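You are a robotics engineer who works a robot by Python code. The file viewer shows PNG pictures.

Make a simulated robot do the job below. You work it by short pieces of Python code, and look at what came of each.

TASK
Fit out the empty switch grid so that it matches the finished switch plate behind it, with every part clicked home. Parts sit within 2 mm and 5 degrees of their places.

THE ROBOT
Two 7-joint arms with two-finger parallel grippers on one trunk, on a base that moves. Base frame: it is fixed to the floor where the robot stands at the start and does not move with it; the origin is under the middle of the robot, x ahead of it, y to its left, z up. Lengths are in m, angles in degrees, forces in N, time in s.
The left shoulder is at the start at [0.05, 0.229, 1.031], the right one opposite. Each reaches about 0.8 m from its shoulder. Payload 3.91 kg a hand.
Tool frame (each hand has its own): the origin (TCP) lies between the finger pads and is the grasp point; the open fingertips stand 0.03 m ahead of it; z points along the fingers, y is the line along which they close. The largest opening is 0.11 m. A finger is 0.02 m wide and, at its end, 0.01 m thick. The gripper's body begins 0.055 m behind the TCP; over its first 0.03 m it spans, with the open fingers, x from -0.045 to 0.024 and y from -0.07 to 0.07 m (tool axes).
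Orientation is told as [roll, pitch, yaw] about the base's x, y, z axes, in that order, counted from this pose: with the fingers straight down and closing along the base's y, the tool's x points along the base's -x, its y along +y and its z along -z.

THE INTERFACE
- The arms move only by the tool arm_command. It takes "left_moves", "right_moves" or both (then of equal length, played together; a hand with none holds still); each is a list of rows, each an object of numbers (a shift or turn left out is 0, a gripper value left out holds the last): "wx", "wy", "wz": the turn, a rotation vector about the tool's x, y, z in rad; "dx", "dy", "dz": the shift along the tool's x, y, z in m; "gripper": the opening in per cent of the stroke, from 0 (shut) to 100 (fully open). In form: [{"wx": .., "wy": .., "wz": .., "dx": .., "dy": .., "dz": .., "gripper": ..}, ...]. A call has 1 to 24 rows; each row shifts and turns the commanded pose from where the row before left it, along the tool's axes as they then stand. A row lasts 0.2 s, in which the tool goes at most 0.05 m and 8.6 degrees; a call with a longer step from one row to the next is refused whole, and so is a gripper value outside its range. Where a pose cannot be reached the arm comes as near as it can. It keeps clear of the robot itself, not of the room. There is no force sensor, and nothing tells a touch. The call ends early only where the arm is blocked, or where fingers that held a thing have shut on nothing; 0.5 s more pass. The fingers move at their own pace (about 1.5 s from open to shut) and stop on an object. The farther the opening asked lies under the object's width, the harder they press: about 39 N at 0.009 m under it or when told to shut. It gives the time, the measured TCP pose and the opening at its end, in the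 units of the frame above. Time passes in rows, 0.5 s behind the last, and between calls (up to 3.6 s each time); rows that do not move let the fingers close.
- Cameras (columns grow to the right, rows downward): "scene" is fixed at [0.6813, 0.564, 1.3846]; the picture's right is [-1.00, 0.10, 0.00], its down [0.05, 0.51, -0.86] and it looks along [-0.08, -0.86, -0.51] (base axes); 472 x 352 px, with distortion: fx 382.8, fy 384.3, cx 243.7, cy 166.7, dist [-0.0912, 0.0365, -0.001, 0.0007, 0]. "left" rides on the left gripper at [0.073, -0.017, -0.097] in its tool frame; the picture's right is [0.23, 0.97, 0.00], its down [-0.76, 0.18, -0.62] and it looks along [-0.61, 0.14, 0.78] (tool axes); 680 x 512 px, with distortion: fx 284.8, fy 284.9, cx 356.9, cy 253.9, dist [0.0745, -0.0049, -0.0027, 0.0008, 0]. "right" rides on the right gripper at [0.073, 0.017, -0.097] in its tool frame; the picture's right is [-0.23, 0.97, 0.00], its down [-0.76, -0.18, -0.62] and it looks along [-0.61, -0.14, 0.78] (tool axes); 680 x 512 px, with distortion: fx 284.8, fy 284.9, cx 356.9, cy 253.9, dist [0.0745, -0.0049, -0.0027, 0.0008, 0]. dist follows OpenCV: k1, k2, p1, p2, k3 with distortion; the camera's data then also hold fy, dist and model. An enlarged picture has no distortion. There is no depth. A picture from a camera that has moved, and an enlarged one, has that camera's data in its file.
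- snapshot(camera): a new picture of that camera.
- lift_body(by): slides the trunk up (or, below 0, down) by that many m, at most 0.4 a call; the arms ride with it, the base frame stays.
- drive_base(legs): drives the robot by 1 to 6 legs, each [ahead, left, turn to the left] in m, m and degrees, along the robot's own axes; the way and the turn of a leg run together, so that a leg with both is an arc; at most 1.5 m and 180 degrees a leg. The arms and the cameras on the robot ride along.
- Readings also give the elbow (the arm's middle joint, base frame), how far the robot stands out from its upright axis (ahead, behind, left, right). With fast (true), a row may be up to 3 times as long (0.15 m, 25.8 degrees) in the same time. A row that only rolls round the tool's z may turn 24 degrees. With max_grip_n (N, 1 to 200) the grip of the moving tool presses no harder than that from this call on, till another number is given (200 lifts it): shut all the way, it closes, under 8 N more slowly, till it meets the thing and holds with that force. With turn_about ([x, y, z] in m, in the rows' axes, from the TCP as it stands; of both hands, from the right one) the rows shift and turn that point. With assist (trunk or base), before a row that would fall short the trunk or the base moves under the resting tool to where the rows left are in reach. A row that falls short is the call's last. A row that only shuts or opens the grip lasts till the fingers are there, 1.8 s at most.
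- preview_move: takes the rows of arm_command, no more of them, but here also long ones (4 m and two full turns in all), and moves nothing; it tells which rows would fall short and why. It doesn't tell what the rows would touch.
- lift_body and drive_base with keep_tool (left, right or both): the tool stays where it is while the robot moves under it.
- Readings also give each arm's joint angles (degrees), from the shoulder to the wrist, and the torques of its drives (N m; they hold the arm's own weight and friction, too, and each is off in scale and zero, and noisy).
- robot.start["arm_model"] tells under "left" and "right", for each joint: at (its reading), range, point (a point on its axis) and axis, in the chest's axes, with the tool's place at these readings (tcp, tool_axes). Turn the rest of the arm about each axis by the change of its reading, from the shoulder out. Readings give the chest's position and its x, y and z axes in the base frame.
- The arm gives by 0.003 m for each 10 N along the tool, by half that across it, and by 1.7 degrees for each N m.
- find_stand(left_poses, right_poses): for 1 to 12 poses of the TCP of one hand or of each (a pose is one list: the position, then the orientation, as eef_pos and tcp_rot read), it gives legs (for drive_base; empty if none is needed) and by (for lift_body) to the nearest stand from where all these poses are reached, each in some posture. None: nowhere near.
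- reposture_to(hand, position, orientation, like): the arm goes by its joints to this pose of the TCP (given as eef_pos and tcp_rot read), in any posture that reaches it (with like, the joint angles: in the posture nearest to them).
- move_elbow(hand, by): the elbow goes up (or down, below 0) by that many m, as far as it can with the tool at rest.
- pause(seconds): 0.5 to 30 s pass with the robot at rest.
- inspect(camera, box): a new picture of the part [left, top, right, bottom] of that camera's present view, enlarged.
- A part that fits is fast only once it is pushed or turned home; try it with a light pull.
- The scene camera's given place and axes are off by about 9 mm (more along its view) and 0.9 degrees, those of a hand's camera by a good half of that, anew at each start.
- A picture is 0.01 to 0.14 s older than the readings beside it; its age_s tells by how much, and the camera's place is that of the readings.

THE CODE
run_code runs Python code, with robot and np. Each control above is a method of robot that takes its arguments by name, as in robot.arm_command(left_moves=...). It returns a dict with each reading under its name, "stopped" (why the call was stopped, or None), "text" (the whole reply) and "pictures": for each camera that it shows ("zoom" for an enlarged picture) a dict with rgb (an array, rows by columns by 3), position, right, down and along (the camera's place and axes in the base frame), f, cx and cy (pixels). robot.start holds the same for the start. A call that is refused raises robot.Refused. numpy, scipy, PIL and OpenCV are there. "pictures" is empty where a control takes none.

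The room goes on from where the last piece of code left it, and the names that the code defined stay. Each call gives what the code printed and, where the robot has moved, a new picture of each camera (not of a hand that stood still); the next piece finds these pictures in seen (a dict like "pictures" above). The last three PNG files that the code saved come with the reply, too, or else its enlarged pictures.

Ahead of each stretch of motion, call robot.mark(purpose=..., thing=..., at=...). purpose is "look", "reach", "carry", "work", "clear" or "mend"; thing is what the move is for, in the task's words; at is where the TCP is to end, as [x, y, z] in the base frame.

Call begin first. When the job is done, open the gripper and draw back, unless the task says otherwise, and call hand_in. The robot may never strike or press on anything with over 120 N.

Request:
begin()

```text
The code runs in /workdir/runs/start0.
time_s: 0.0
left_eef_pos: [0.3484, 0.0571, 1.1106]
left_tcp_rot: [-0.2, 0.1, 0.1]
left_gripper_width: 0.1099
left_joint angles: [115.4, 20.9, -68.7, 96.1, -60.3, 115.2, -93.4]
left_joint torques: [11.25, -0.26, 4.75, -2.66, 0.05, 0.1, 0.13]
left_elbow: [0.3128, 0.3208, 1.1609]
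right_eef_pos: [0.303, -0.2865, 1.1193]
right_tcp_rot: [0.1, 0.0, -0.1]
right_gripper_width: 0.1102
right_joint angles: [-3.6, 127.1, 40.5, 110.5, -41.6, 103.1, -138.3]
right_joint torques: [5.06, 6.61, 4.1, -3.72, 0.05, 0.04, -0.02]
right_elbow: [0.0782, -0.467, 1.2273]
trunk travel left (down, up): [-0.251, 0.252]
robot x, y, heading: [-0.0005, 0.0012, -0.0]
stands out: [0.395, 0.295, 0.388, 0.543]
chest position: [-0.0, -0.0005, 1.031]
chest axes: [[1.0, 0.0, 0.0], [0.0, 1.0, 0.0], [0.0, 0.0, 1.0]]
at 0 s; pictures: scene, right, left
```

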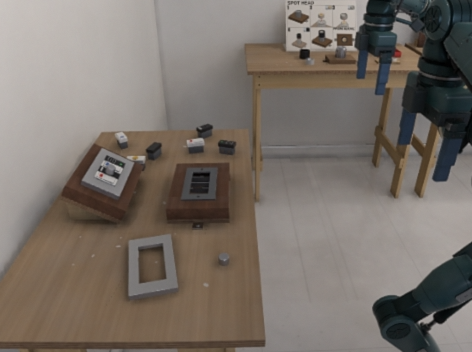

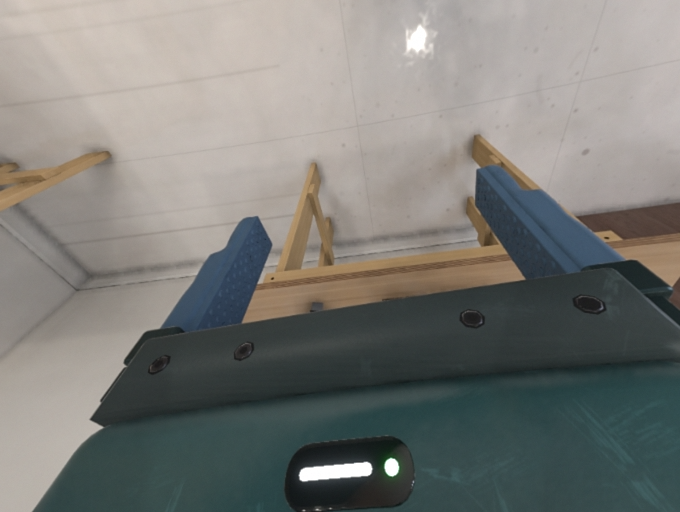

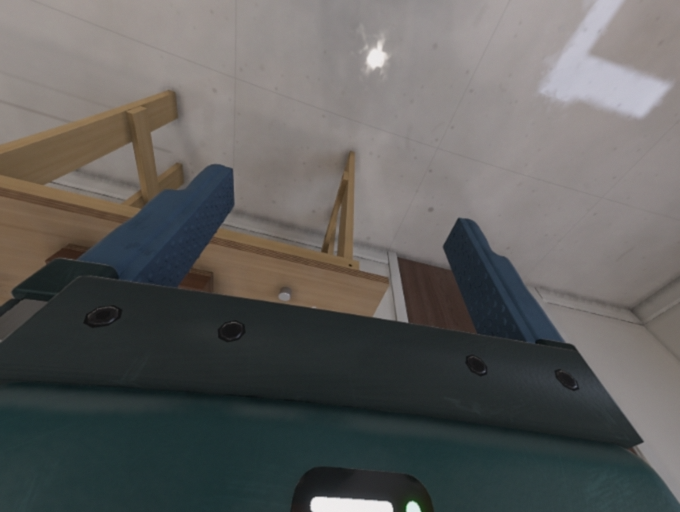

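```python
from PIL import Image
import cv2
print({k:v for k,v in robot.start.items() if k not in ('pictures','text')})
def sv(p,name,scale=1):
    im=Image.fromarray(p['rgb'] if isinstance(p,dict) else p)
    if scale!=1: im=im.resize((int(im.width*scale),int(im.height*scale)),Image.LANCZOS)
    im.save(name)
Z={}
for n,b in dict(all=[40,100,280,310],model=[60,130,160,220],parts=[150,110,250,230]).items():
    r=robot.inspect(camera='scene',box=b); Z[n]=r['pictures']['zoom']; sv(Z[n],n+'.png')
    print({k:(v if k!='rgb' else v.shape) for k,v in Z[n].items()})
```

```text
{'stopped': None, 'time_s': 0.0, 'left_eef_pos': [0.3484, 0.0571, 1.1106], 'left_tcp_rot': [-0.2, 0.1, 0.1], 'left_gripper_width': 0.1099, 'left_joint angles': [115.4, 20.9, -68.7, 96.1, -60.3, 115.2, -93.4], 'left_joint torques': [11.25, -0.26, 4.75, -2.66, 0.05, 0.1, 0.13], 'left_elbow': [0.3128, 0.3208, 1.1609], 'right_eef_pos': [0.303, -0.2865, 1.1193], 'right_tcp_rot': [0.1, 0.0, -0.1], 'right_gripper_width': 0.1102, 'right_joint angles': [-3.6, 127.1, 40.5, 110.5, -41.6, 103.1, -138.3], 'right_joint torques': [5.06, 6.61, 4.1, -3.72, 0.05, 0.04, -0.02], 'right_elbow': [0.0782, -0.467, 1.2273], 'trunk travel left (down, up)': [-0.251, 0.252], 'robot x, y, heading': [-0.0005, 0.0012, -0.0], 'stands out': [0.395, 0.295, 0.388, 0.543], 'chest position': [-0.0, -0.0005, 1.031], 'chest axes': [[1.0, 0.0, 0.0], [0.0, 1.0, 0.0], [0.0, 0.0, 1.0]], 'arm_model': {'left': {'at': [115.4, 20.9, -68.72, 96.1, -60.32, 115.16, -93.41], 'range': [[-66.0, 170.0], [-23.0, 147.0], [-147.0, 147.0], [2.0, 144.0], [-164.0, 164.0], [-115.0, 115.0], [-172.0, 172.0]], 'point': [[0.05, 0.1646, 0.0], [0.05, 0.229, 0.0], [0.1285, 0.2622, 0.0373], [0.3145, 0.3222, 0.1336], [0.3368, 0.2407, 0.1834], [0.3478, 0.0563, 0.2701], [0.3479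, 0.0563, 0.2151]], 'axis': [[0.0, -1.0, 0.0], [-0.4289, 0.0, 0.9034], [-0.844, -0.3567, -0.4007], [0.5165, -0.339, -0.7863], [-0.0541, 0.9035, -0.4251], [0.9982, 0.0599, 0.0001], [-0.0001, -0.0001, 1.0]], 'slides': [False, False, False, False, False, False, False], 'tcp': [0.3479, 0.0564, 0.0801], 'tool_axes': [[-1.0, -0.0003, -0.0001], [-0.0003, 1.0, 0.0001], [0.0001, 0.0001, -1.0]]}, 'right': {'at': [-3.58, 127.12, 40.5, 110.54, -41.55, 103.14, -138.3], 'range': [[-66.0, 170.0], [-23.0, 147.0], [-147.0, 147.0], [2.0, 144.0], [-164.0, 164.0], [-115.0, 115.0], [-172.0, 172.0]], 'point': [[0.05, -0.1646, 0.0], [0.05, -0.229, 0.0], [0.0535, -0.3032, 0.056], [0.0775, -0.4684, 0.1961], [0.1536, -0.4184, 0.2326], [0.3021, -0.2865, 0.2791], [0.3021, -0.2865, 0.2241]], 'axis': [[0.0, -1.0, 0.0], [-0.998, 0.0, 0.0625], [0.0377, -0.7974, 0.6023], [-0.6103, 0.4589, 0.6457], [0.7277, 0.6468, 0.2282], [-0.6643, 0.7475, -0.0001], [0.0008, 0.0006, -1.0]], 'slides': [False, False, False, False, False, False, False], 'tcp': [0.3022, -0.2864, 0.0891], 'tool_axes': [[-1.0, 0.0013, -0.0008], [0.0013, 1.0, 0.0006], [0.0008, 0.0006, -1.0]]}}}
{'position': array([0.6813, 0.564 , 1.3846]), 'right': array([-0.9955,  0.0953,  0.    ]), 'down': array([ 0.0486,  0.5083, -0.8598]), 'along': array([-0.0819, -0.8559, -0.5106]), 'f': 620.9, 'cx': 377.4, 'cy': 110.4, 'age_s': 0.026, 'rgb': (351, 472, 3)}
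{'position': array([0.6813, 0.564 , 1.3846]), 'right': array([-0.9955,  0.0953,  0.    ]), 'down': array([ 0.0486,  0.5083, -0.8598]), 'along': array([-0.0819, -0.8559, -0.5106]), 'f': 1465.0, 'cx': 756.5, 'cy': 142.4, 'age_s': 0.026, 'rgb': (351, 472, 3)}
{'position': array([0.6813, 0.564 , 1.3846]), 'right': array([-0.9955,  0.0953,  0.    ]), 'down': array([ 0.0486,  0.5083, -0.8598]), 'along': array([-0.0819, -0.8559, -0.5106]), 'f': 1115.0, 'cx': 364.3, 'cy': 165.4, 'age_s': 0.026, 'rgb': (351, 472, 3)}
at 0 s; pictures: all.png, model.png, parts.png
```

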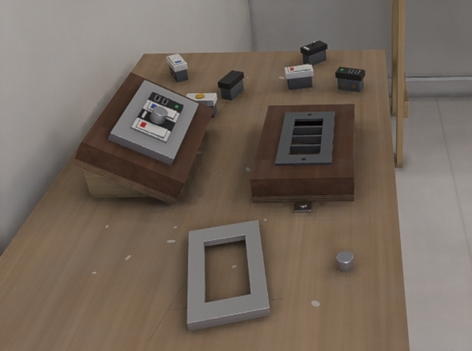

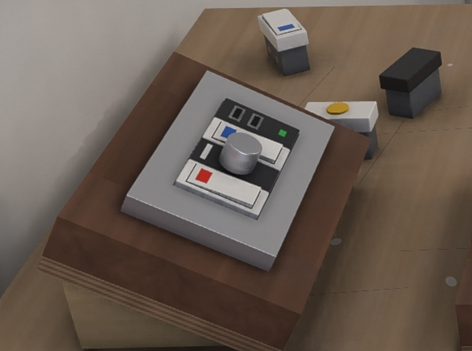

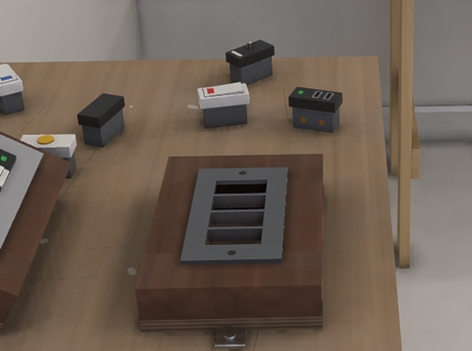

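```python
def zoom(cam,cx,cy,w,name=None,scale=2):
    h=w*0.75
    r=robot.inspect(camera=cam,box=[int(round(cx-w/2)),int(round(cy-h/2)),int(round(cx+w/2)),int(round(cy+h/2))])
    p=r['pictures']['zoom']
    if name: sv(p,name+'.png',scale); Z[name]=p
    return p
zoom('scene',107,172,64,'model'); zoom('scene',210,142,64,'p1'); zoom('scene',137,148,64,'p2')
for n in ['model','p1','p2']: print({k:(v if k!='rgb' else v.shape) for k,v in Z[n].items()})
```

```text
{'position': array([0.6813, 0.564 , 1.3846]), 'right': array([-0.9955,  0.0953,  0.    ]), 'down': array([ 0.0486,  0.5083, -0.8598]), 'along': array([-0.0819, -0.8559, -0.5106]), 'f': 2722.6, 'cx': 1222.0, 'cy': 136.3, 'age_s': 0.026, 'rgb': (351, 472, 3)}
{'position': array([0.6813, 0.564 , 1.3846]), 'right': array([-0.9955,  0.0953,  0.    ]), 'down': array([ 0.0486,  0.5083, -0.8598]), 'along': array([-0.0819, -0.8559, -0.5106]), 'f': 2796.9, 'cx': 483.2, 'cy': 355.9, 'age_s': 0.026, 'rgb': (351, 472, 3)}
{'position': array([0.6813, 0.564 , 1.3846]), 'right': array([-0.9955,  0.0953,  0.    ]), 'down': array([ 0.0486,  0.5083, -0.8598]), 'along': array([-0.0819, -0.8559, -0.5106]), 'f': 2755.9, 'cx': 1011.9, 'cy': 310.6, 'age_s': 0.026, 'rgb': (351, 472, 3)}
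at 0 s; pictures: model.png, p1.png, p2.png
```

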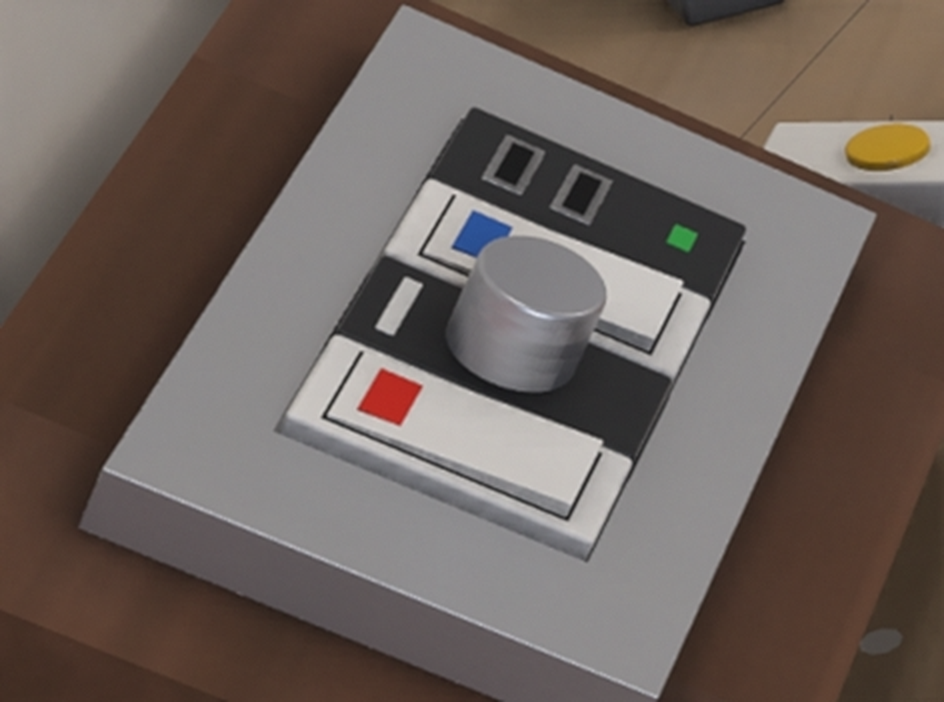

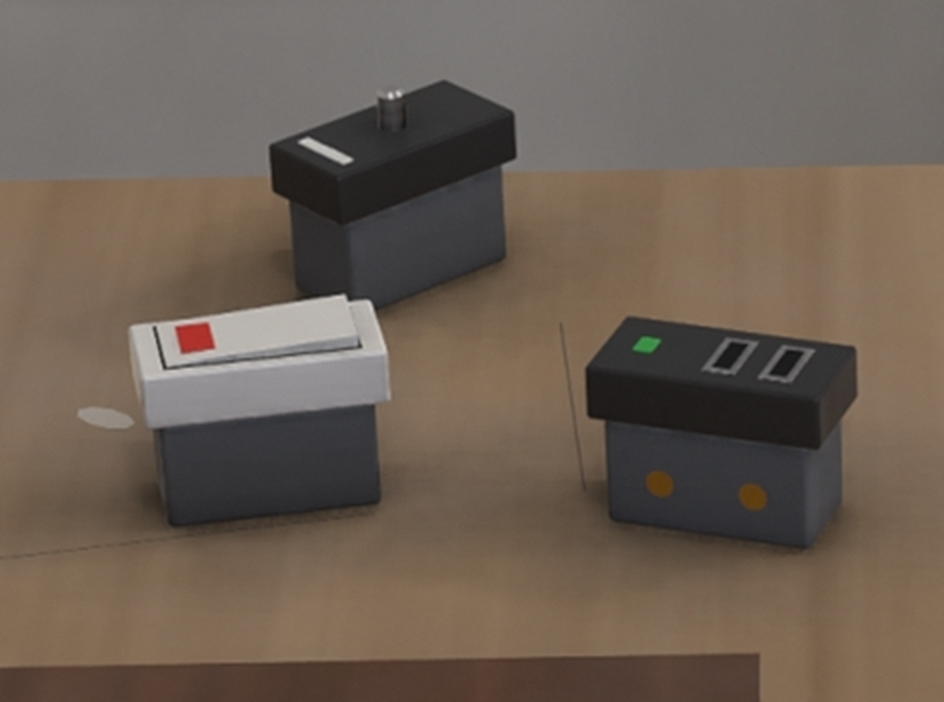

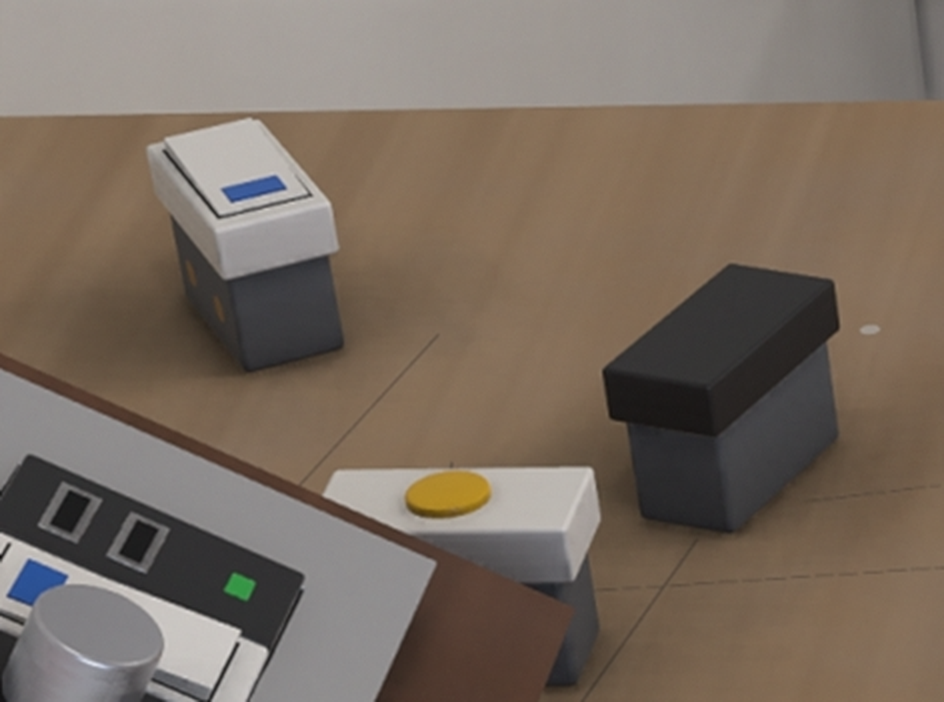

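```python
zoom('scene',199,185,64,'grid'); zoom('scene',153,266,96,'cover'); zoom('scene',212,244,70,'knob')
for n in ['grid','cover','knob']: print({k:(v if k!='rgb' else v.shape) for k,v in Z[n].items()})
```

```text
{'position': array([0.6813, 0.564 , 1.3846]), 'right': array([-0.9955,  0.0953,  0.    ]), 'down': array([ 0.0486,  0.5083, -0.8598]), 'along': array([-0.0819, -0.8559, -0.5106]), 'f': 2791.7, 'cx': 563.7, 'cy': 41.4, 'age_s': 0.026, 'rgb': (351, 472, 3)}
{'position': array([0.6813, 0.564 , 1.3846]), 'right': array([-0.9955,  0.0953,  0.    ]), 'down': array([ 0.0486,  0.5083, -0.8598]), 'along': array([-0.0819, -0.8559, -0.5106]), 'f': 1796.9, 'cx': 669.7, 'cy': -297.4, 'age_s': 0.026, 'rgb': (351, 472, 3)}
{'position': array([0.6813, 0.564 , 1.3846]), 'right': array([-0.9955,  0.0953,  0.    ]), 'down': array([ 0.0486,  0.5083, -0.8598]), 'along': array([-0.0819, -0.8559, -0.5106]), 'f': 2546.5, 'cx': 449.3, 'cy': -340.9, 'age_s': 0.026, 'rgb': (351, 472, 3)}
at 0 s; pictures: grid.png, cover.png, knob.png
```

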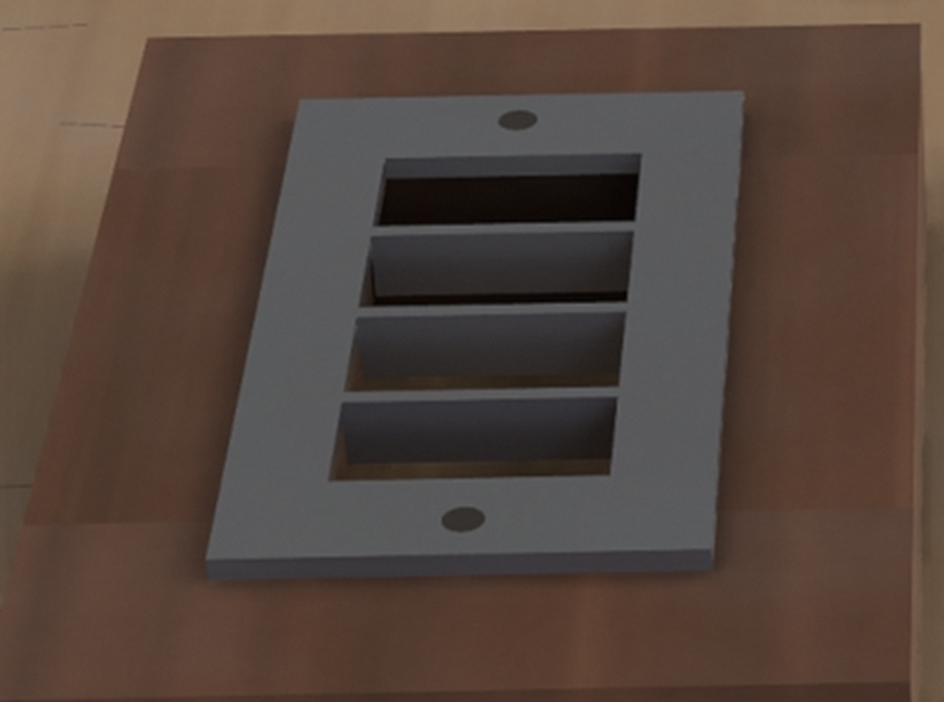

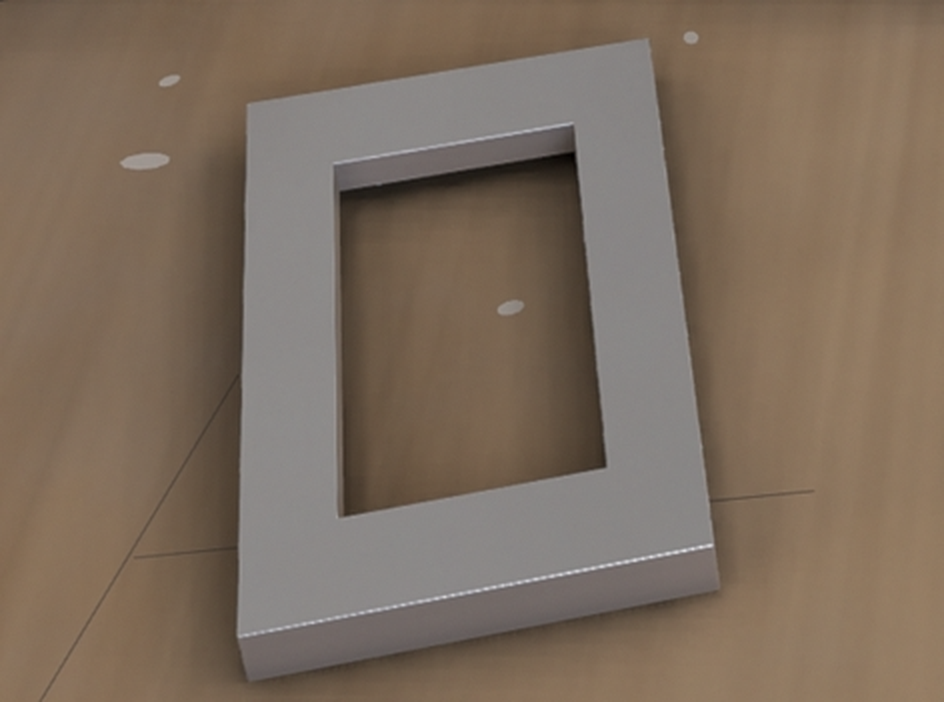

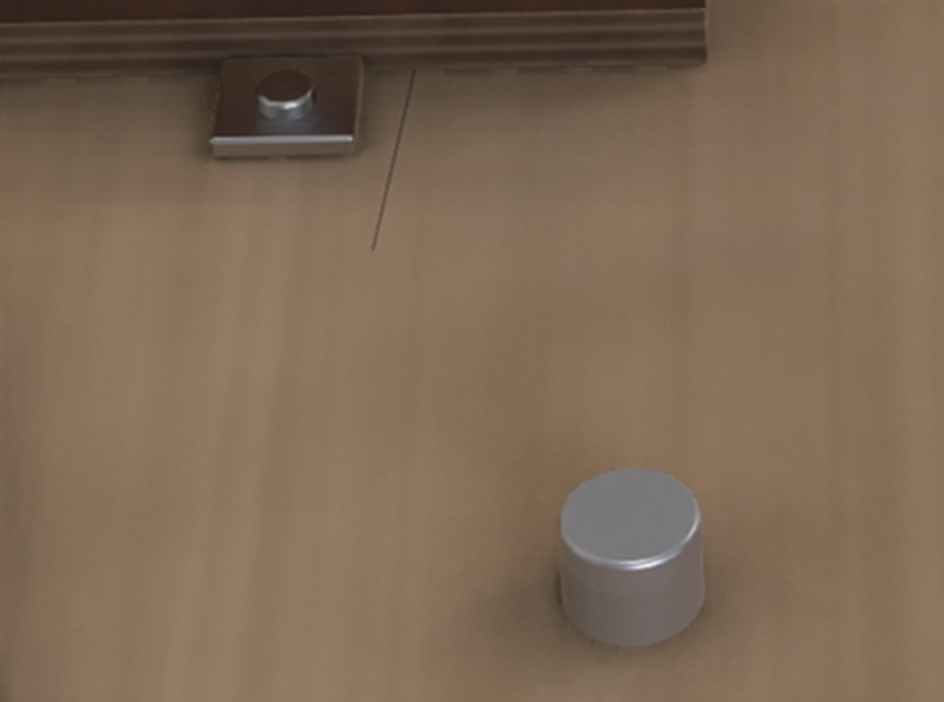

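```python
S0=robot.start['pictures']
for c in S0: print(c,{k:(v if k!='rgb' else v.shape) for k,v in S0[c].items()})
zoom('left',330,290,140,'l0'); zoom('right',350,290,140,'r0'); zoom('scene',250,325,64,'corner')
for n in ['l0','r0','corner']: print({k:(v if k!='rgb' else v.shape) for k,v in Z[n].items()})
```

```text
scene {'position': array([0.6813, 0.564 , 1.3846]), 'right': array([-0.9955,  0.0953,  0.    ]), 'down': array([ 0.0486,  0.5083, -0.8598]), 'along': array([-0.0819, -0.8559, -0.5106]), 'f': 382.8, 'cx': 243.7, 'cy': 166.7, 'fy': 384.3, 'dist': array([-0.0912,  0.0365, -0.001 ,  0.0007,  0.    ]), 'model': 'radial', 'age_s': 0.026, 'rgb': (352, 472, 3)}
right {'position': array([ 0.2294, -0.2698,  1.2179]), 'right': array([0.2289, 0.9735, 0.0016]), 'down': array([ 0.7612, -0.1799,  0.6231]), 'along': array([ 0.6068, -0.1414, -0.7822]), 'f': 284.8, 'cx': 356.9, 'cy': 253.9, 'fy': 284.9, 'dist': array([ 0.0745, -0.0049, -0.0027,  0.0008,  0.    ]), 'model': 'radial', 'age_s': 0.042, 'rgb': (512, 680, 3)}
left {'position': array([0.2753, 0.0398, 1.207 ]), 'right': array([-2.284e-01,  9.736e-01,  4.000e-04]), 'down': array([0.7624, 0.1786, 0.622 ]), 'along': array([ 0.6055,  0.1425, -0.783 ]), 'f': 284.8, 'cx': 356.9, 'cy': 253.9, 'fy': 284.9, 'dist': array([ 0.0745, -0.0049, -0.0027,  0.0008,  0.    ]), 'model': 'radial', 'age_s': 0.036, 'rgb': (512, 680, 3)}
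{'position': array([0.2753, 0.0398, 1.207 ]), 'right': array([-2.284e-01,  9.736e-01,  4.000e-04]), 'down': array([0.7624, 0.1786, 0.622 ]), 'along': array([ 0.6055,  0.1425, -0.783 ]), 'f': 1391.9, 'cx': 469.6, 'cy': 81.3, 'age_s': 0.036, 'rgb': (513, 680, 3)}
{'position': array([ 0.2294, -0.2698,  1.2179]), 'right': array([0.2289, 0.9735, 0.0016]), 'down': array([ 0.7612, -0.1799,  0.6231]), 'along': array([ 0.6068, -0.1414, -0.7822]), 'f': 1389.6, 'cx': 373.3, 'cy': 81.4, 'age_s': 0.042, 'rgb': (513, 680, 3)}
{'position': array([0.6813, 0.564 , 1.3846]), 'right': array([-0.9955,  0.0953,  0.    ]), 'down': array([ 0.0486,  0.5083, -0.8598]), 'along': array([-0.0819, -0.8559, -0.5106]), 'f': 2677.7, 'cx': 191.3, 'cy': -947.2, 'age_s': 0.026, 'rgb': (351, 472, 3)}
at 0 s; pictures: l0.png, r0.png, corner.png
```

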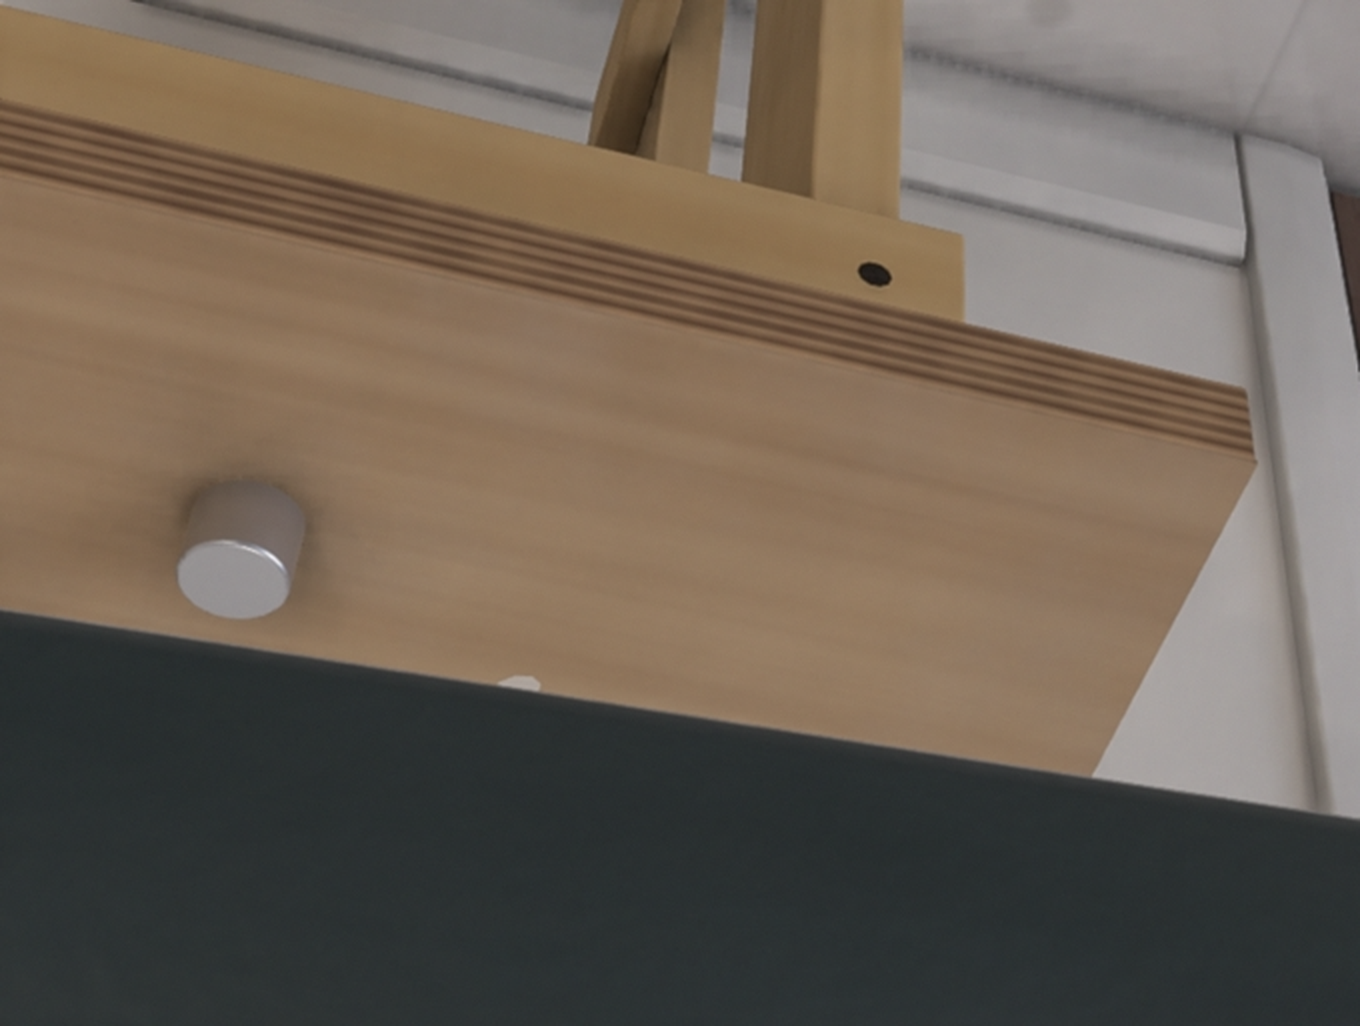

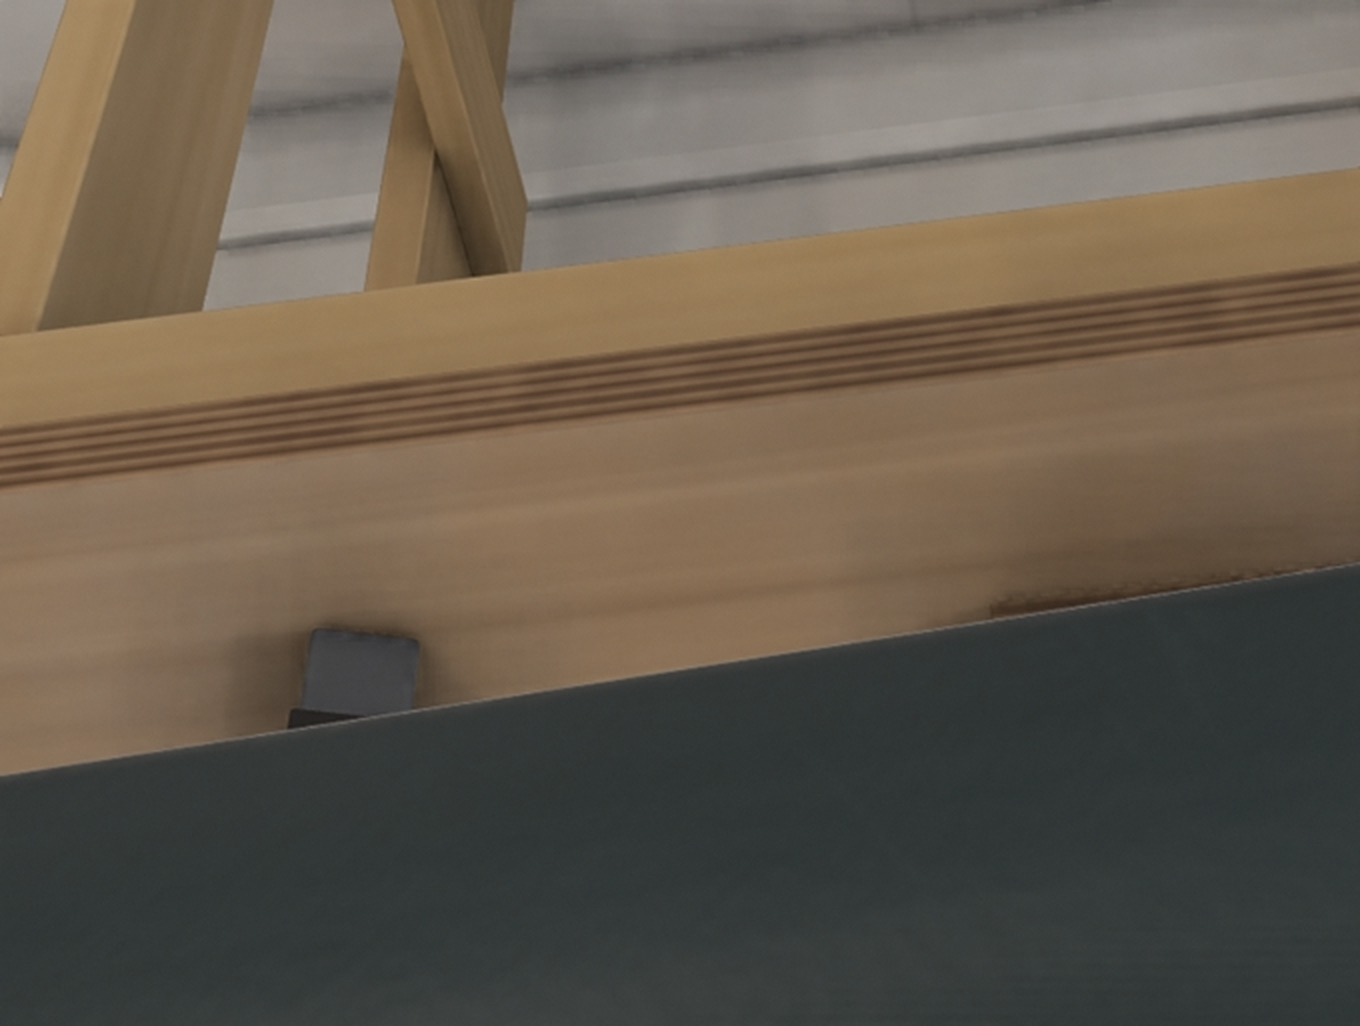

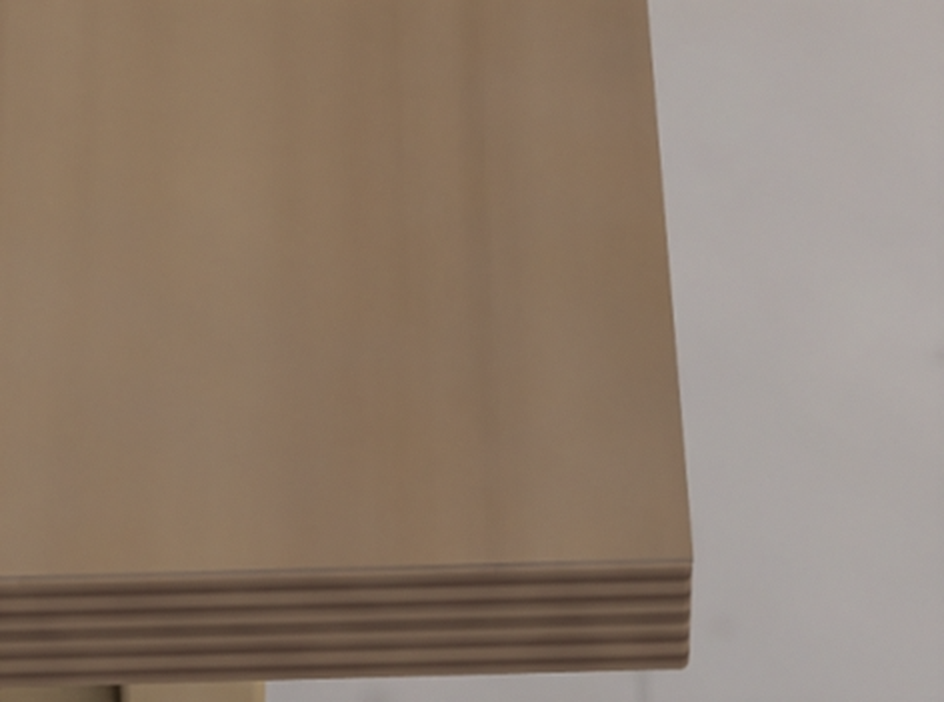

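```python
np.set_printoptions(precision=4,suppress=True,linewidth=160)
from scipy.spatial.transform import Rotation as Rot
from scipy.optimize import least_squares
def camR(p):
    M=np.stack([p['right'],p['down'],p['along']],1); u,s,vt=np.linalg.svd(M); return u@vt
def ray(p,u,v,scale=2):
    u=(u+0.5)/scale-0.5; v=(v+0.5)/scale-0.5
    if 'dist' in p:
        K=np.array([[p['f'],0,p['cx']],[0,p['fy'],p['cy']],[0,0,1]])
        x,y=cv2.undistortPoints(np.array([[[u,v]]],float),K,np.array(p['dist']))[0,0]
    else: x=(u-p['cx'])/p['f']; y=(v-p['cy'])/p['f']
    d=camR(p)@np.array([x,y,1]); return np.array(p['position'],float),d/np.linalg.norm(d)
def tri(*rays):
    A=np.zeros((3,3));b=np.zeros(3)
    for o,d in rays:
        M=np.eye(3)-np.outer(d,d);A+=M;b+=M@o
    X=np.linalg.solve(A,b)
    return X,[round(float(np.linalg.norm(np.cross(X-o,d))),5) for o,d in rays]
def onz(r,z):
    o,d=r; return o+d*(z-o[2])/d[2]
print(tri(ray(Z['knob'],630,517),ray(Z['l0'],234,580)))
print(tri(ray(Z['corner'],692,561),ray(Z['l0'],1256,463)))
print(tri(ray(Z['p1'],810,547),ray(Z['r0'],419,639)))
```

```text
(array([0.6703, 0.0032, 0.8513]), [0.00496, 0.00496])
(array([0.6136, 0.1841, 0.8351]), [0.00546, 0.00546])
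(array([ 0.6211, -0.4271,  0.839 ]), [0.00498, 0.00498])
at 0 s; pictures: none, as the robot has not moved
```

```python
T=0.835
def quad(n,pts,z):
    P=np.array([onz(ray(Z[n],*q),z) for q in pts]); 
    e=[P[(i+1)%len(P)]-P[i] for i in range(len(P))]
    print('c',P.mean(0),'len',np.array([np.linalg.norm(x) for x in e]),'ang',np.round([np.degrees(np.arctan2(x[1],x[0])) for x in e],1)); return P
def height(n,bot,top,z0):
    B=onz(ray(Z[n],*bot),z0); X,_=tri((B,np.array([0,0,1.])),ray(Z[n],*top)); return X[2]-z0
print('knob h',height('knob',(633,645),(631,568),T),'dia',np.linalg.norm(onz(ray(Z['knob'],560,520),T+.017)-onz(ray(Z['knob'],703,517),T+.017)))
print('cover h',height('cover',(249,682),(238,636),T))
quad('cover',[(247,103),(649,39),(713,546),(238,636)],T+.012);quad('cover',[(333,164),(575,123),(607,466),(338,517)],T+.012)
print('body h',height('p1',(172,526),(163,428),T),'cap',height('p1',(149,429),(143,376),T+.025))
H=0.036
print('red');quad('p1',[(129,326),(372,299),(388,353),(143,376)],T+H)
print('usb');quad('p1',[(628,317),(857,345),(821,398),(586,368)],T+H)
print('dim');quad('p1',[(270,146),(445,80),(515,111),(339,177)],T+H)
print('blue');quad('p2',[(147,148),(262,126),(332,203),(216,229)],T+H)
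print('blank');quad('p2',[(731,264),(834,280),(708,389),(603,371)],T+H)
print('yellow');quad('p2',[(334,470),(593,467),(566,533),(300,535)],T+H)
print('red base');quad('p1',[(172,526),(381,503)],T)
print('usb base');quad('p1',[(610,520),(810,547),(842,508)],T)
print('box h',height('parts',(644,656),(646,572),T))
print('grid');quad('grid',[(300,99),(743,91),(712,548),(206,560)],T+.04);quad('grid',[(386,158),(642,154),(610,475),(329,481)],T+.04)
quad('grid',[(342,403),(618,397),(610,475),(329,481)],T+.04)
print('box');quad('parts',[(336,314),(646,308),(646,572),(272,580)],T+.036)
```

```text
knob h 0.015392017125895552 dia 0.020949963025597255
cover h 0.01262584848552284
c [0.8094 0.008  0.847 ] len [0.0879 0.1507 0.0877 0.1507] ang [-171.4   98.5    8.6  -81.4]
c [0.8093 0.0077 0.847 ] len [0.0516 0.1014 0.0512 0.1013] ang [-170.9   98.4    9.1  -81.4]
body h 0.022568827172498973 cap 0.011975655182385747
red
c [ 0.7277 -0.4584  0.871 ] len [0.0499 0.025  0.0492 0.0229] ang [-171.2   97.2    6.4  -81.2]
usb
c [ 0.6345 -0.4412  0.871 ] len [0.0486 0.0241 0.0492 0.0239] ang [ 159.5   68.3  -20.8 -113.1]
dim
c [ 0.6997 -0.5574  0.871 ] len [0.0493 0.0234 0.0489 0.0227] ang [-140.9  129.9   38.3  -49.1]
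blue
c [ 0.9568 -0.5164  0.871 ] len [0.0241 0.0447 0.0241 0.0462] ang [-158.8  118.3   24.7  -61.8]
blank
c [ 0.8483 -0.4379  0.871 ] len [0.0236 0.0495 0.0235 0.0491] ang [ 156.8   65.6  -24.1 -114.4]
yellow
c [ 0.8919 -0.37    0.871 ] len [0.0493 0.0255 0.0497 0.025 ] ang [175.9  85.9  -4.6 -95. ]
red base
c [ 0.7261 -0.4496  0.835 ] len [0.0429 0.0429] ang [-172.2    7.8]
usb base
c [ 0.6292 -0.4359  0.835 ] len [0.0427 0.0176 0.0476] ang [ 159.1 -116.     0.7]
box h 0.04041007343547187
grid
c [ 0.7124 -0.2265  0.875 ] len [0.0787 0.14   0.0789 0.1405] ang [176.6  85.9  -3.1 -94.2]
c [ 0.7124 -0.2265  0.875 ] len [0.0447 0.0984 0.0447 0.0988] ang [176.3  85.8  -3.3 -94.2]
c [ 0.7152 -0.1884  0.875 ] len [0.0449 0.0223 0.0447 0.0222] ang [176.8  85.7  -3.3 -93.9]
box
c [ 0.712  -0.2252  0.871 ] len [0.1416 0.201  0.142  0.2005] ang [176.7  86.4  -3.4 -93.7]
at 0 s; pictures: none, as the robot has not moved
```

```python
for c,pts in dict(left=[(351,152),(174,91),(182,163)],right=[(478,135),(315,163),(108,154),(470,198),(328,218)]).items():
    for q in pts: print(c,q,onz(ray(S0[c],*q,scale=1),0))
print('table edge',onz(ray(S0['scene'],264,340,1),T),onz(ray(S0['scene'],247,129,1),T),onz(ray(S0['scene'],100,132,1),T))
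zg=T+0.036-0.009+0.03
RP=[[0.728,-0.458,zg,0,0,98],[0.700,-0.557,zg,0,0,129],[0.957,-0.516,zg,0,0,-152],[0.957,-0.516,zg+0.08,0,0,-152],[0.635,-0.441,zg,0,0,-110.6],[0.715,-0.188,zg+0.02,0,0,86.3],[0.715,-0.188,zg+0.09,0,0,86.3],[0.71,-0.265,zg+0.02,0,0,86.3]]
LP=[[0.809,0.008,T+0.033,0,0,98.5],[0.67,0.003,T+0.035,0,0,86],[0.712,-0.2265,T+0.07,0,0,86.3],[0.712,-0.2265,T+0.15,0,0,86.3]]
r=robot.find_stand(left_poses=LP,right_poses=RP);print(r['text'])
r=robot.find_stand(right_poses=RP+LP);print(r['text'])
r=robot.find_stand(right_poses=RP[:2]+RP[4:]+LP);print(r['text'])
zoom('scene',400,110,220,'rob');zoom('left',200,130,360,'legs',1.5);zoom('scene',325,32,90,'sheet')
```

```text
left (351, 152) [0.6854 0.1111 0.    ]
left (174, 91) [ 0.6321 -0.5531  0.    ]
left (182, 163) [ 0.9029 -0.5689  0.    ]
right (478, 135) [0.6922 0.1238 0.    ]
right (315, 163) [ 0.6441 -0.5515  0.    ]
right (108, 154) [ 0.4342 -1.3632  0.    ]
right (470, 198) [0.9718 0.1    0.    ]
right (328, 218) [ 0.92   -0.5774  0.    ]
table edge [0.6126 0.1896 0.835 ] [ 0.5584 -0.6029  0.835 ] [ 1.0534 -0.63    0.835 ]
legs: [[0.375, -0.15, 0.0], [0.0, 0.0, 15.0]]
by: 0.2
legs: [[0.375, -0.15, 0.0], [0.0, 0.0, 15.0]]
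by: 0.2
legs: [[0.375, 0.0, 0.0]]
by: 0.0
Traceback (most recent call last):
  File "code7", line 11, in <module>
    zoom('scene',400,110,220,'rob');zoom('left',200,130,360,'legs',1.5);zoom('scene',325,32,90,'sheet')
    ~~~~^^^^^^^^^^^^^^^^^^^^^^^^^^^
  File "code2", line 4, in zoom
    r=robot.inspect(camera=cam,box=[int(round(cx-w/2)),int(round(cy-h/2)),int(round(cx+w/2)),int(round(cy+h/2))])
Refused: 510 is not a number from 0 to 472
at 0 s; pictures: scene
```

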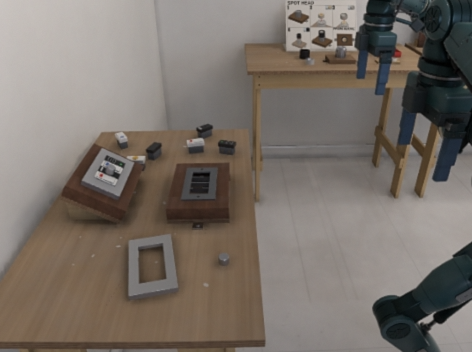

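```python
AM=robot.start['arm_model']
R0=np.diag([-1.,1,-1])
def Rt(rpy): return Rot.from_euler('xyz',rpy,degrees=True).as_matrix()@R0
def fk(h,q):
    m=AM[h]; R=np.eye(3); t=np.zeros(3); pts=[]
    for i in range(7):
        a=np.array(m['axis'][i]);a/=np.linalg.norm(a); p=np.array(m['point'][i]); pts.append(R@p+t)
        Ri=Rot.from_rotvec(a*np.radians(q[i]-m['at'][i])).as_matrix()
        t=R@(p-Ri@p)+t; R=R@Ri
    return R@np.array(m['tcp'])+t, R@np.array(m['tool_axes']).T, pts
def ik(h,pos,rpy,chest,q0,w=1e-4):
    rg=np.array(AM[h]['range']); Rg=Rt(rpy)
    def f(q):
        p,R,_=fk(h,q); return np.r_[p+chest-pos,0.3*Rot.from_matrix(Rg.T@R).as_rotvec(),w*np.radians(q-q0)]
    s=least_squares(f,np.clip(q0,rg[:,0]+1,rg[:,1]-1),bounds=(rg[:,0],rg[:,1]),x_scale=50,xtol=1e-6)
    return s.x,np.linalg.norm(s.fun[:6]),fk(h,s.x)[2][3]+chest
for by in [0,0.1]:
    ch=np.array([0.35,-0.22,1.031+by]); print('by',by)
    for h,PP in (('right',RP+LP),('left',LP)):
        for P in PP:
            q0=np.array(AM[h]['at']); q0[6]=(-(P[5]%360-360)-180+30) if h=='right' else P[5]%360-180+50
            q,e,el=ik(h,np.array(P[:3]),P[3:],ch,q0); print(h,np.array(P)[[0,1,2,5]],q.round(0),round(e,4),el.round(2))
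```

```text
by 0
right [ 0.728 -0.458  0.892 98.   ] [-35. 135.  33. 122. -63.  63. 133.] 0.0 [ 0.54 -0.66  1.21]
right [  0.7    -0.557   0.892 129.   ] [-22. 112.  22. 124. -73.  78.  91.] 0.0 [ 0.46 -0.73  1.14]
right [   0.957   -0.516    0.892 -152.   ] [-66. 147.  52.  62. -61.  78.  -8.] 0.0186 [ 0.65 -0.6   1.13]
right [   0.957   -0.516    0.972 -152.   ] [-66. 147.  67.  56. -68.  92.  -9.] 0.0166 [ 0.65 -0.6   1.13]
right [   0.635   -0.441    0.892 -110.6  ] [-26. 130.  32. 141. -66.  63.  -4.] 0.0 [ 0.51 -0.68  1.21]
right [ 0.715 -0.188  0.912 86.3  ] [-66. 147.  79. 118. -69.  73. 172.] 0.1039 [ 0.65 -0.6   1.14]
right [ 0.715 -0.188  0.982 86.3  ] [-63. 147.  86. 115. -63.  80. 172.] 0.1026 [ 0.64 -0.6   1.15]
right [ 0.71  -0.265  0.912 86.3  ] [-66. 147.  78. 117. -70.  79. 172.] 0.0403 [ 0.65 -0.6   1.14]
right [ 0.809  0.008  0.868 98.5  ] [-66. 147.  74. 117. -75.  54. 161.] 0.289 [ 0.65 -0.6   1.14]
right [ 0.67   0.003  0.87  86.   ] [-66. 147.  76. 123. -68.  55. 172.] 0.271 [ 0.65 -0.6   1.14]
right [ 0.712  -0.2265  0.905  86.3   ] [-66. 147.  77. 118. -70.  75. 172.] 0.0723 [ 0.65 -0.6   1.14]
right [ 0.712  -0.2265  0.985  86.3   ] [-61. 147.  85. 114. -63.  83. 172.] 0.0703 [ 0.64 -0.6   1.16]
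left [ 0.809  0.008  0.868 98.5  ] [ 91.  50. -87. 103. -88.  94. -28.] 0.0 [0.61 0.24 1.04]
left [ 0.67   0.003  0.87  86.   ] [ 91.  64. -85. 135. -85.  94. -23.] 0.0 [0.55 0.28 1.04]
left [ 0.712  -0.2265  0.905  86.3   ] [ 98.  16. -86. 107. -81.  94.  -2.] 0.0 [0.7  0.07 1.07]
left [ 0.712  -0.2265  0.985  86.3   ] [107.  15. -82. 102. -71.  99.  -4.] 0.0 [0.69 0.07 1.12]
by 0.1
right [ 0.728 -0.458  0.892 98.   ] [-51. 136.  32. 122. -79.  53. 142.] 0.0 [ 0.59 -0.66  1.26]
right [  0.7    -0.557   0.892 129.   ] [-39. 113.  20. 124. -86.  62.  96.] 0.0 [ 0.5  -0.73  1.22]
right [   0.957   -0.516    0.892 -152.   ] [-66. 147.  37.  72. -55.  59.  -8.] 0.0436 [ 0.65 -0.61  1.22]
right [   0.957   -0.516    0.972 -152.   ] [-66. 147.  49.  64. -59.  74.  -8.] 0.0217 [ 0.65 -0.61  1.23]
right [   0.635   -0.441    0.892 -110.6  ] [-51. 128.  34. 141. -93.  58.  10.] 0.0 [ 0.57 -0.69  1.24]
right [ 0.715 -0.188  0.912 86.3  ] [-66. 147.  64. 121. -76.  59. 172.] 0.1224 [ 0.65 -0.6   1.23]
right [ 0.715 -0.188  0.982 86.3  ] [-66. 147.  75. 119. -71.  69. 172.] 0.1073 [ 0.65 -0.6   1.24]
right [ 0.71  -0.265  0.912 86.3  ] [-66. 147.  61. 121. -78.  62. 172.] 0.0601 [ 0.65 -0.6   1.23]
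right [ 0.809  0.008  0.868 98.5  ] [-66. 147.  64. 119. -80.  45. 162.] 0.3117 [ 0.65 -0.6   1.23]
right [ 0.67   0.003  0.87  86.   ] [-66. 147.  65. 126. -73.  46. 172.] 0.2933 [ 0.65 -0.6   1.23]
right [ 0.712  -0.2265  0.905  86.3   ] [-66. 147.  62. 121. -77.  59. 172.] 0.0931 [ 0.65 -0.6   1.23]
right [ 0.712  -0.2265  0.985  86.3   ] [-66. 147.  74. 119. -71.  72. 172.] 0.0748 [ 0.65 -0.6   1.24]
left [ 0.809  0.008  0.868 98.5  ] [ 82.  50. -93. 102. -97.  82. -29.] 0.0 [0.61 0.23 1.1 ]
left [ 0.67   0.003  0.87  86.   ] [  79.   63.  -94.  133. -103.   83.  -23.] 0.0 [0.55 0.28 1.1 ]
left [ 0.712  -0.2265  0.905  86.3   ] [ 85.  16. -92. 108. -95.  89.  -2.] 0.0 [0.7  0.07 1.1 ]
left [ 0.712  -0.2265  0.985  86.3   ] [ 95.  16. -87. 107. -84.  92.  -2.] 0.0 [0.7  0.07 1.16]
at 0 s; pictures: none, as the robot has not moved
```

```python
rng=np.random.default_rng(0)
ch=np.array([0.35,-0.22,1.131]); rg=np.array(AM['right']['range'])
sol=[]
for i in range(30):
    q0=rng.uniform(rg[:,0],rg[:,1]); q,e,el=ik('right',np.array(RP[5][:3]),RP[5][3:],ch,q0)
    if e<1e-3: sol.append(np.r_[q.round(0),el.round(2)])
print(np.array(sorted(sol,key=lambda s:s[-1])))
```

```text
[[  60.      6.    -65.    103.     63.   -115.     -1.      0.67   -0.46    0.98]
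 [  60.      6.    -65.    103.     63.   -115.     -1.      0.67   -0.46    0.98]
 [  60.      6.    -65.    103.     63.   -115.     -1.      0.67   -0.46    0.98]
 [  67.      8.    -72.    103.     70.   -108.      2.      0.69   -0.47    1.01]
 [  77.     10.    -82.    103.     79.    -98.      5.      0.7    -0.49    1.06]
 [ 141.    -23.   -147.    103.    -10.     34.    141.      0.59   -0.32    1.34]
 [ 142.    -23.   -147.    103.     -9.     34.    140.      0.59   -0.32    1.34]]
at 0 s; pictures: none, as the robot has not moved
```

```python
def ikc(h,pos,rpy,chest,q0,w=3e-3):
    rg=np.array(AM[h]['range']); Rg=Rt(rpy); mid=rg.mean(1); hw=(rg[:,1]-rg[:,0])/2
    def f(q):
        p,R,_=fk(h,q); return np.r_[p+chest-pos,0.3*Rot.from_matrix(Rg.T@R).as_rotvec(),w*((q-mid)/hw)**3]
    s=least_squares(f,np.clip(q0,rg[:,0]+1,rg[:,1]-1),bounds=(rg[:,0],rg[:,1]),x_scale=50,xtol=1e-6,max_nfev=60)
    return s.x,np.linalg.norm(s.fun[:6]),fk(h,s.x)[2][3]+chest
for base in [(0.35,-0.22),(0.36,-0.17)]:
  for by in [0.08,0.16]:
    ch=np.array([*base,1.031+by]); print('base',base,'by',by)
    for P in RP:
        q0=np.array([80,30,-85,100,85,-90,5-(P[5]%360-86)])
        q,e,el=ikc('right',np.array(P[:3]),P[3:],ch,q0); print(np.array(P)[[0,1,2,5]],q.round(0),round(e,4),el.round(2))
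    for P in LP:
        q,e,el=ikc('left',np.array(P[:3]),P[3:],ch,np.array([85,30,-90,110,-90,90,-10.])); print('L',np.array(P)[[0,1,2,5]],q.round(0),round(e,4),el.round(2))
```

```text
base (0.35, -0.22) by 0.08
[ 0.728 -0.458  0.892 98.   ] [ 89.  61. -95. 122.  87. -85. -37.] 0.0 [ 0.57 -0.71  1.11]
[  0.7    -0.557   0.892 129.   ] [ 76.  80. -81. 124.  85. -87. -85.] 0.0 [ 0.47 -0.75  1.1 ]
[   0.957   -0.516    0.892 -152.   ] [  92.   38.  -99.   69.   90.  -82. -172.] 0.0444 [ 0.66 -0.63  1.11]
[   0.957   -0.516    0.972 -152.   ] [  96.   39.  -91.   69.   90.  -92. -172.] 0.0469 [ 0.65 -0.63  1.14]
[   0.635   -0.441    0.892 -110.6  ] [ 120.   60. -130.  142.   88.  -70. -172.] 0.0019 [ 0.55 -0.71  1.18]
[ 0.715 -0.188  0.912 86.3  ] [ 98.  10. -99. 103.  96. -81.   6.] 0.0 [ 0.71 -0.48  1.15]
[ 0.715 -0.188  0.982 86.3  ] [107.  11. -97. 102. 106. -83.   4.] 0.0 [ 0.69 -0.49  1.2 ]
[ 0.71  -0.265  0.912 86.3  ] [  98.   25. -101.  115.   94.  -80.    3.] 0.0 [ 0.69 -0.56  1.15]
L [ 0.809  0.008  0.868 98.5  ] [ 89.  50. -98. 103. -93.  81. -28.] 0.0 [0.62 0.23 1.1 ]
L [ 0.67   0.003  0.87  86.   ] [ 85.  64. -96. 134. -99.  84. -23.] 0.0 [0.55 0.28 1.09]
L [ 0.712  -0.2265  0.905  86.3   ] [ 100.   14. -103.  108.  -84.   77.   -2.] 0.0 [0.7  0.07 1.16]
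L [ 0.712  -0.2265  0.985  86.3   ] [ 112.   15. -100.  107.  -71.   80.   -5.] 0.0 [0.68 0.07 1.22]
base (0.35, -0.22) by 0.16
[ 0.728 -0.458  0.892 98.   ] [ 72.  59. -90. 119.  74. -81. -37.] 0.0 [ 0.57 -0.71  1.14]
[  0.7    -0.557   0.892 129.   ] [ 58.  77. -76. 121.  75. -78. -85.] 0.0 [ 0.48 -0.75  1.15]
[   0.957   -0.516    0.892 -152.   ] [  87.   36. -106.   66.   90.  -71. -172.] 0.0456 [ 0.66 -0.62  1.17]
[   0.957   -0.516    0.972 -152.   ] [  92.   38.  -99.   69.   90.  -82. -172.] 0.0444 [ 0.66 -0.63  1.19]
[   0.635   -0.441    0.892 -110.6  ] [  84.   63. -111.  137.   68.  -75. -172.] 0.0001 [ 0.55 -0.72  1.17]
[ 0.715 -0.188  0.912 86.3  ] [  85.   10. -101.  101.   82.  -80.    6.] 0.0 [ 0.71 -0.48  1.16]
[ 0.715 -0.188  0.982 86.3  ] [  96.   10. -100.  103.   94.  -80.    6.] 0.0 [ 0.71 -0.48  1.22]
[ 0.71  -0.265  0.912 86.3  ] [  85.   24. -101.  113.   80.  -79.    3.] 0.0 [ 0.69 -0.56  1.16]
L [ 0.809  0.008  0.868 98.5  ] [  76.   48.  -95.   98. -102.   76.  -29.] 0.0 [0.62 0.23 1.13]
L [ 0.67   0.003  0.87  86.   ] [  67.   61.  -93.  129. -114.   79.  -24.] 0.0 [0.55 0.27 1.12]
L [ 0.712  -0.2265  0.905  86.3   ] [  87.   14. -104.  105.  -97.   76.   -1.] 0.0 [0.7  0.06 1.17]
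L [ 0.712  -0.2265  0.985  86.3   ] [ 100.   14. -103.  108.  -84.   77.   -2.] 0.0 [0.7  0.07 1.24]
base (0.36, -0.17) by 0.08
[ 0.728 -0.458  0.892 98.   ] [ 85.  71. -90. 123.  86. -87. -45.] 0.0 [ 0.53 -0.68  1.1 ]
[  0.7    -0.557   0.892 129.   ] [ 57.  88. -62. 122.  86. -86. -95.] 0.0 [ 0.44 -0.71  1.1 ]
[   0.957   -0.516    0.892 -152.   ] [  94.   45. -103.   74.   90.  -79. -172.] 0.0592 [ 0.64 -0.6   1.12]
[   0.957   -0.516    0.972 -152.   ] [  97.   45.  -94.   74.   90.  -91. -172.] 0.0626 [ 0.64 -0.61  1.14]
[   0.635   -0.441    0.892 -110.6  ] [ 132.   61. -147.  144.   85.  -66. -172.] 0.0301 [ 0.54 -0.66  1.21]
[ 0.715 -0.188  0.912 86.3  ] [  99.   20. -100.  113.   95.  -80.    6.] 0.0 [ 0.71 -0.48  1.15]
[ 0.715 -0.188  0.982 86.3  ] [109.  20. -97. 112. 106. -83.   3.] 0.0 [ 0.69 -0.49  1.2 ]
[ 0.71  -0.265  0.912 86.3  ] [  98.   35. -101.  122.   93.  -81.    0.] 0.0 [ 0.67 -0.56  1.15]
L [ 0.809  0.008  0.868 98.5  ] [  90.   43. -100.  104.  -92.   80.  -20.] 0.0 [0.65 0.26 1.11]
L [ 0.67   0.003  0.87  86.   ] [  89.   53. -101.  135.  -99.   82.  -11.] 0.0 [0.61 0.29 1.1 ]
L [ 0.712  -0.2265  0.905  86.3   ] [  99.    5. -102.  102.  -83.   78.    1.] 0.0 [0.72 0.07 1.16]
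L [ 0.712  -0.2265  0.985  86.3   ] [111.   6. -99. 101. -70.  80.  -2.] 0.0 [0.7  0.07 1.22]
base (0.36, -0.17) by 0.16
[ 0.728 -0.458  0.892 98.   ] [ 66.  68. -85. 120.  74. -80. -46.] 0.0 [ 0.53 -0.68  1.14]
[  0.7    -0.557   0.892 129.   ] [ 45.  84. -64. 118.  77. -75. -94.] 0.0 [ 0.45 -0.71  1.16]
[   0.957   -0.516    0.892 -152.   ] [  89.   42. -111.   71.   90.  -68. -172.] 0.0589 [ 0.65 -0.59  1.18]
[   0.957   -0.516    0.972 -152.   ] [  94.   45. -103.   74.   90.  -79. -172.] 0.0592 [ 0.64 -0.6   1.2 ]
[   0.635   -0.441    0.892 -110.6  ] [ 114.   64. -147.  139.   68.  -61. -172.] 0.0124 [ 0.55 -0.67  1.24]
[ 0.715 -0.188  0.912 86.3  ] [  85.   19. -102.  110.   81.  -79.    6.] 0.0 [ 0.71 -0.48  1.16]
[ 0.715 -0.188  0.982 86.3  ] [  97.   20. -101.  113.   93.  -80.    6.] 0.0 [ 0.71 -0.48  1.22]
[ 0.71  -0.265  0.912 86.3  ] [  84.   35. -101.  120.   78.  -80.    1.] 0.0 [ 0.67 -0.56  1.16]
L [ 0.809  0.008  0.868 98.5  ] [  77.   42.  -98.  100. -102.   76.  -21.] 0.0 [0.65 0.25 1.13]
L [ 0.67   0.003  0.87  86.   ] [  72.   52.  -99.  129. -114.   80.  -13.] 0.0 [0.61 0.29 1.12]
L [ 0.712  -0.2265  0.905  86.3   ] [  86.    5. -104.   99.  -96.   77.    2.] 0.0 [0.72 0.07 1.17]
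L [ 0.712  -0.2265  0.985  86.3   ] [  99.    5. -102.  102.  -83.   78.    1.] 0.0 [0.72 0.07 1.24]
at 0 s; pictures: none, as the robot has not moved
```

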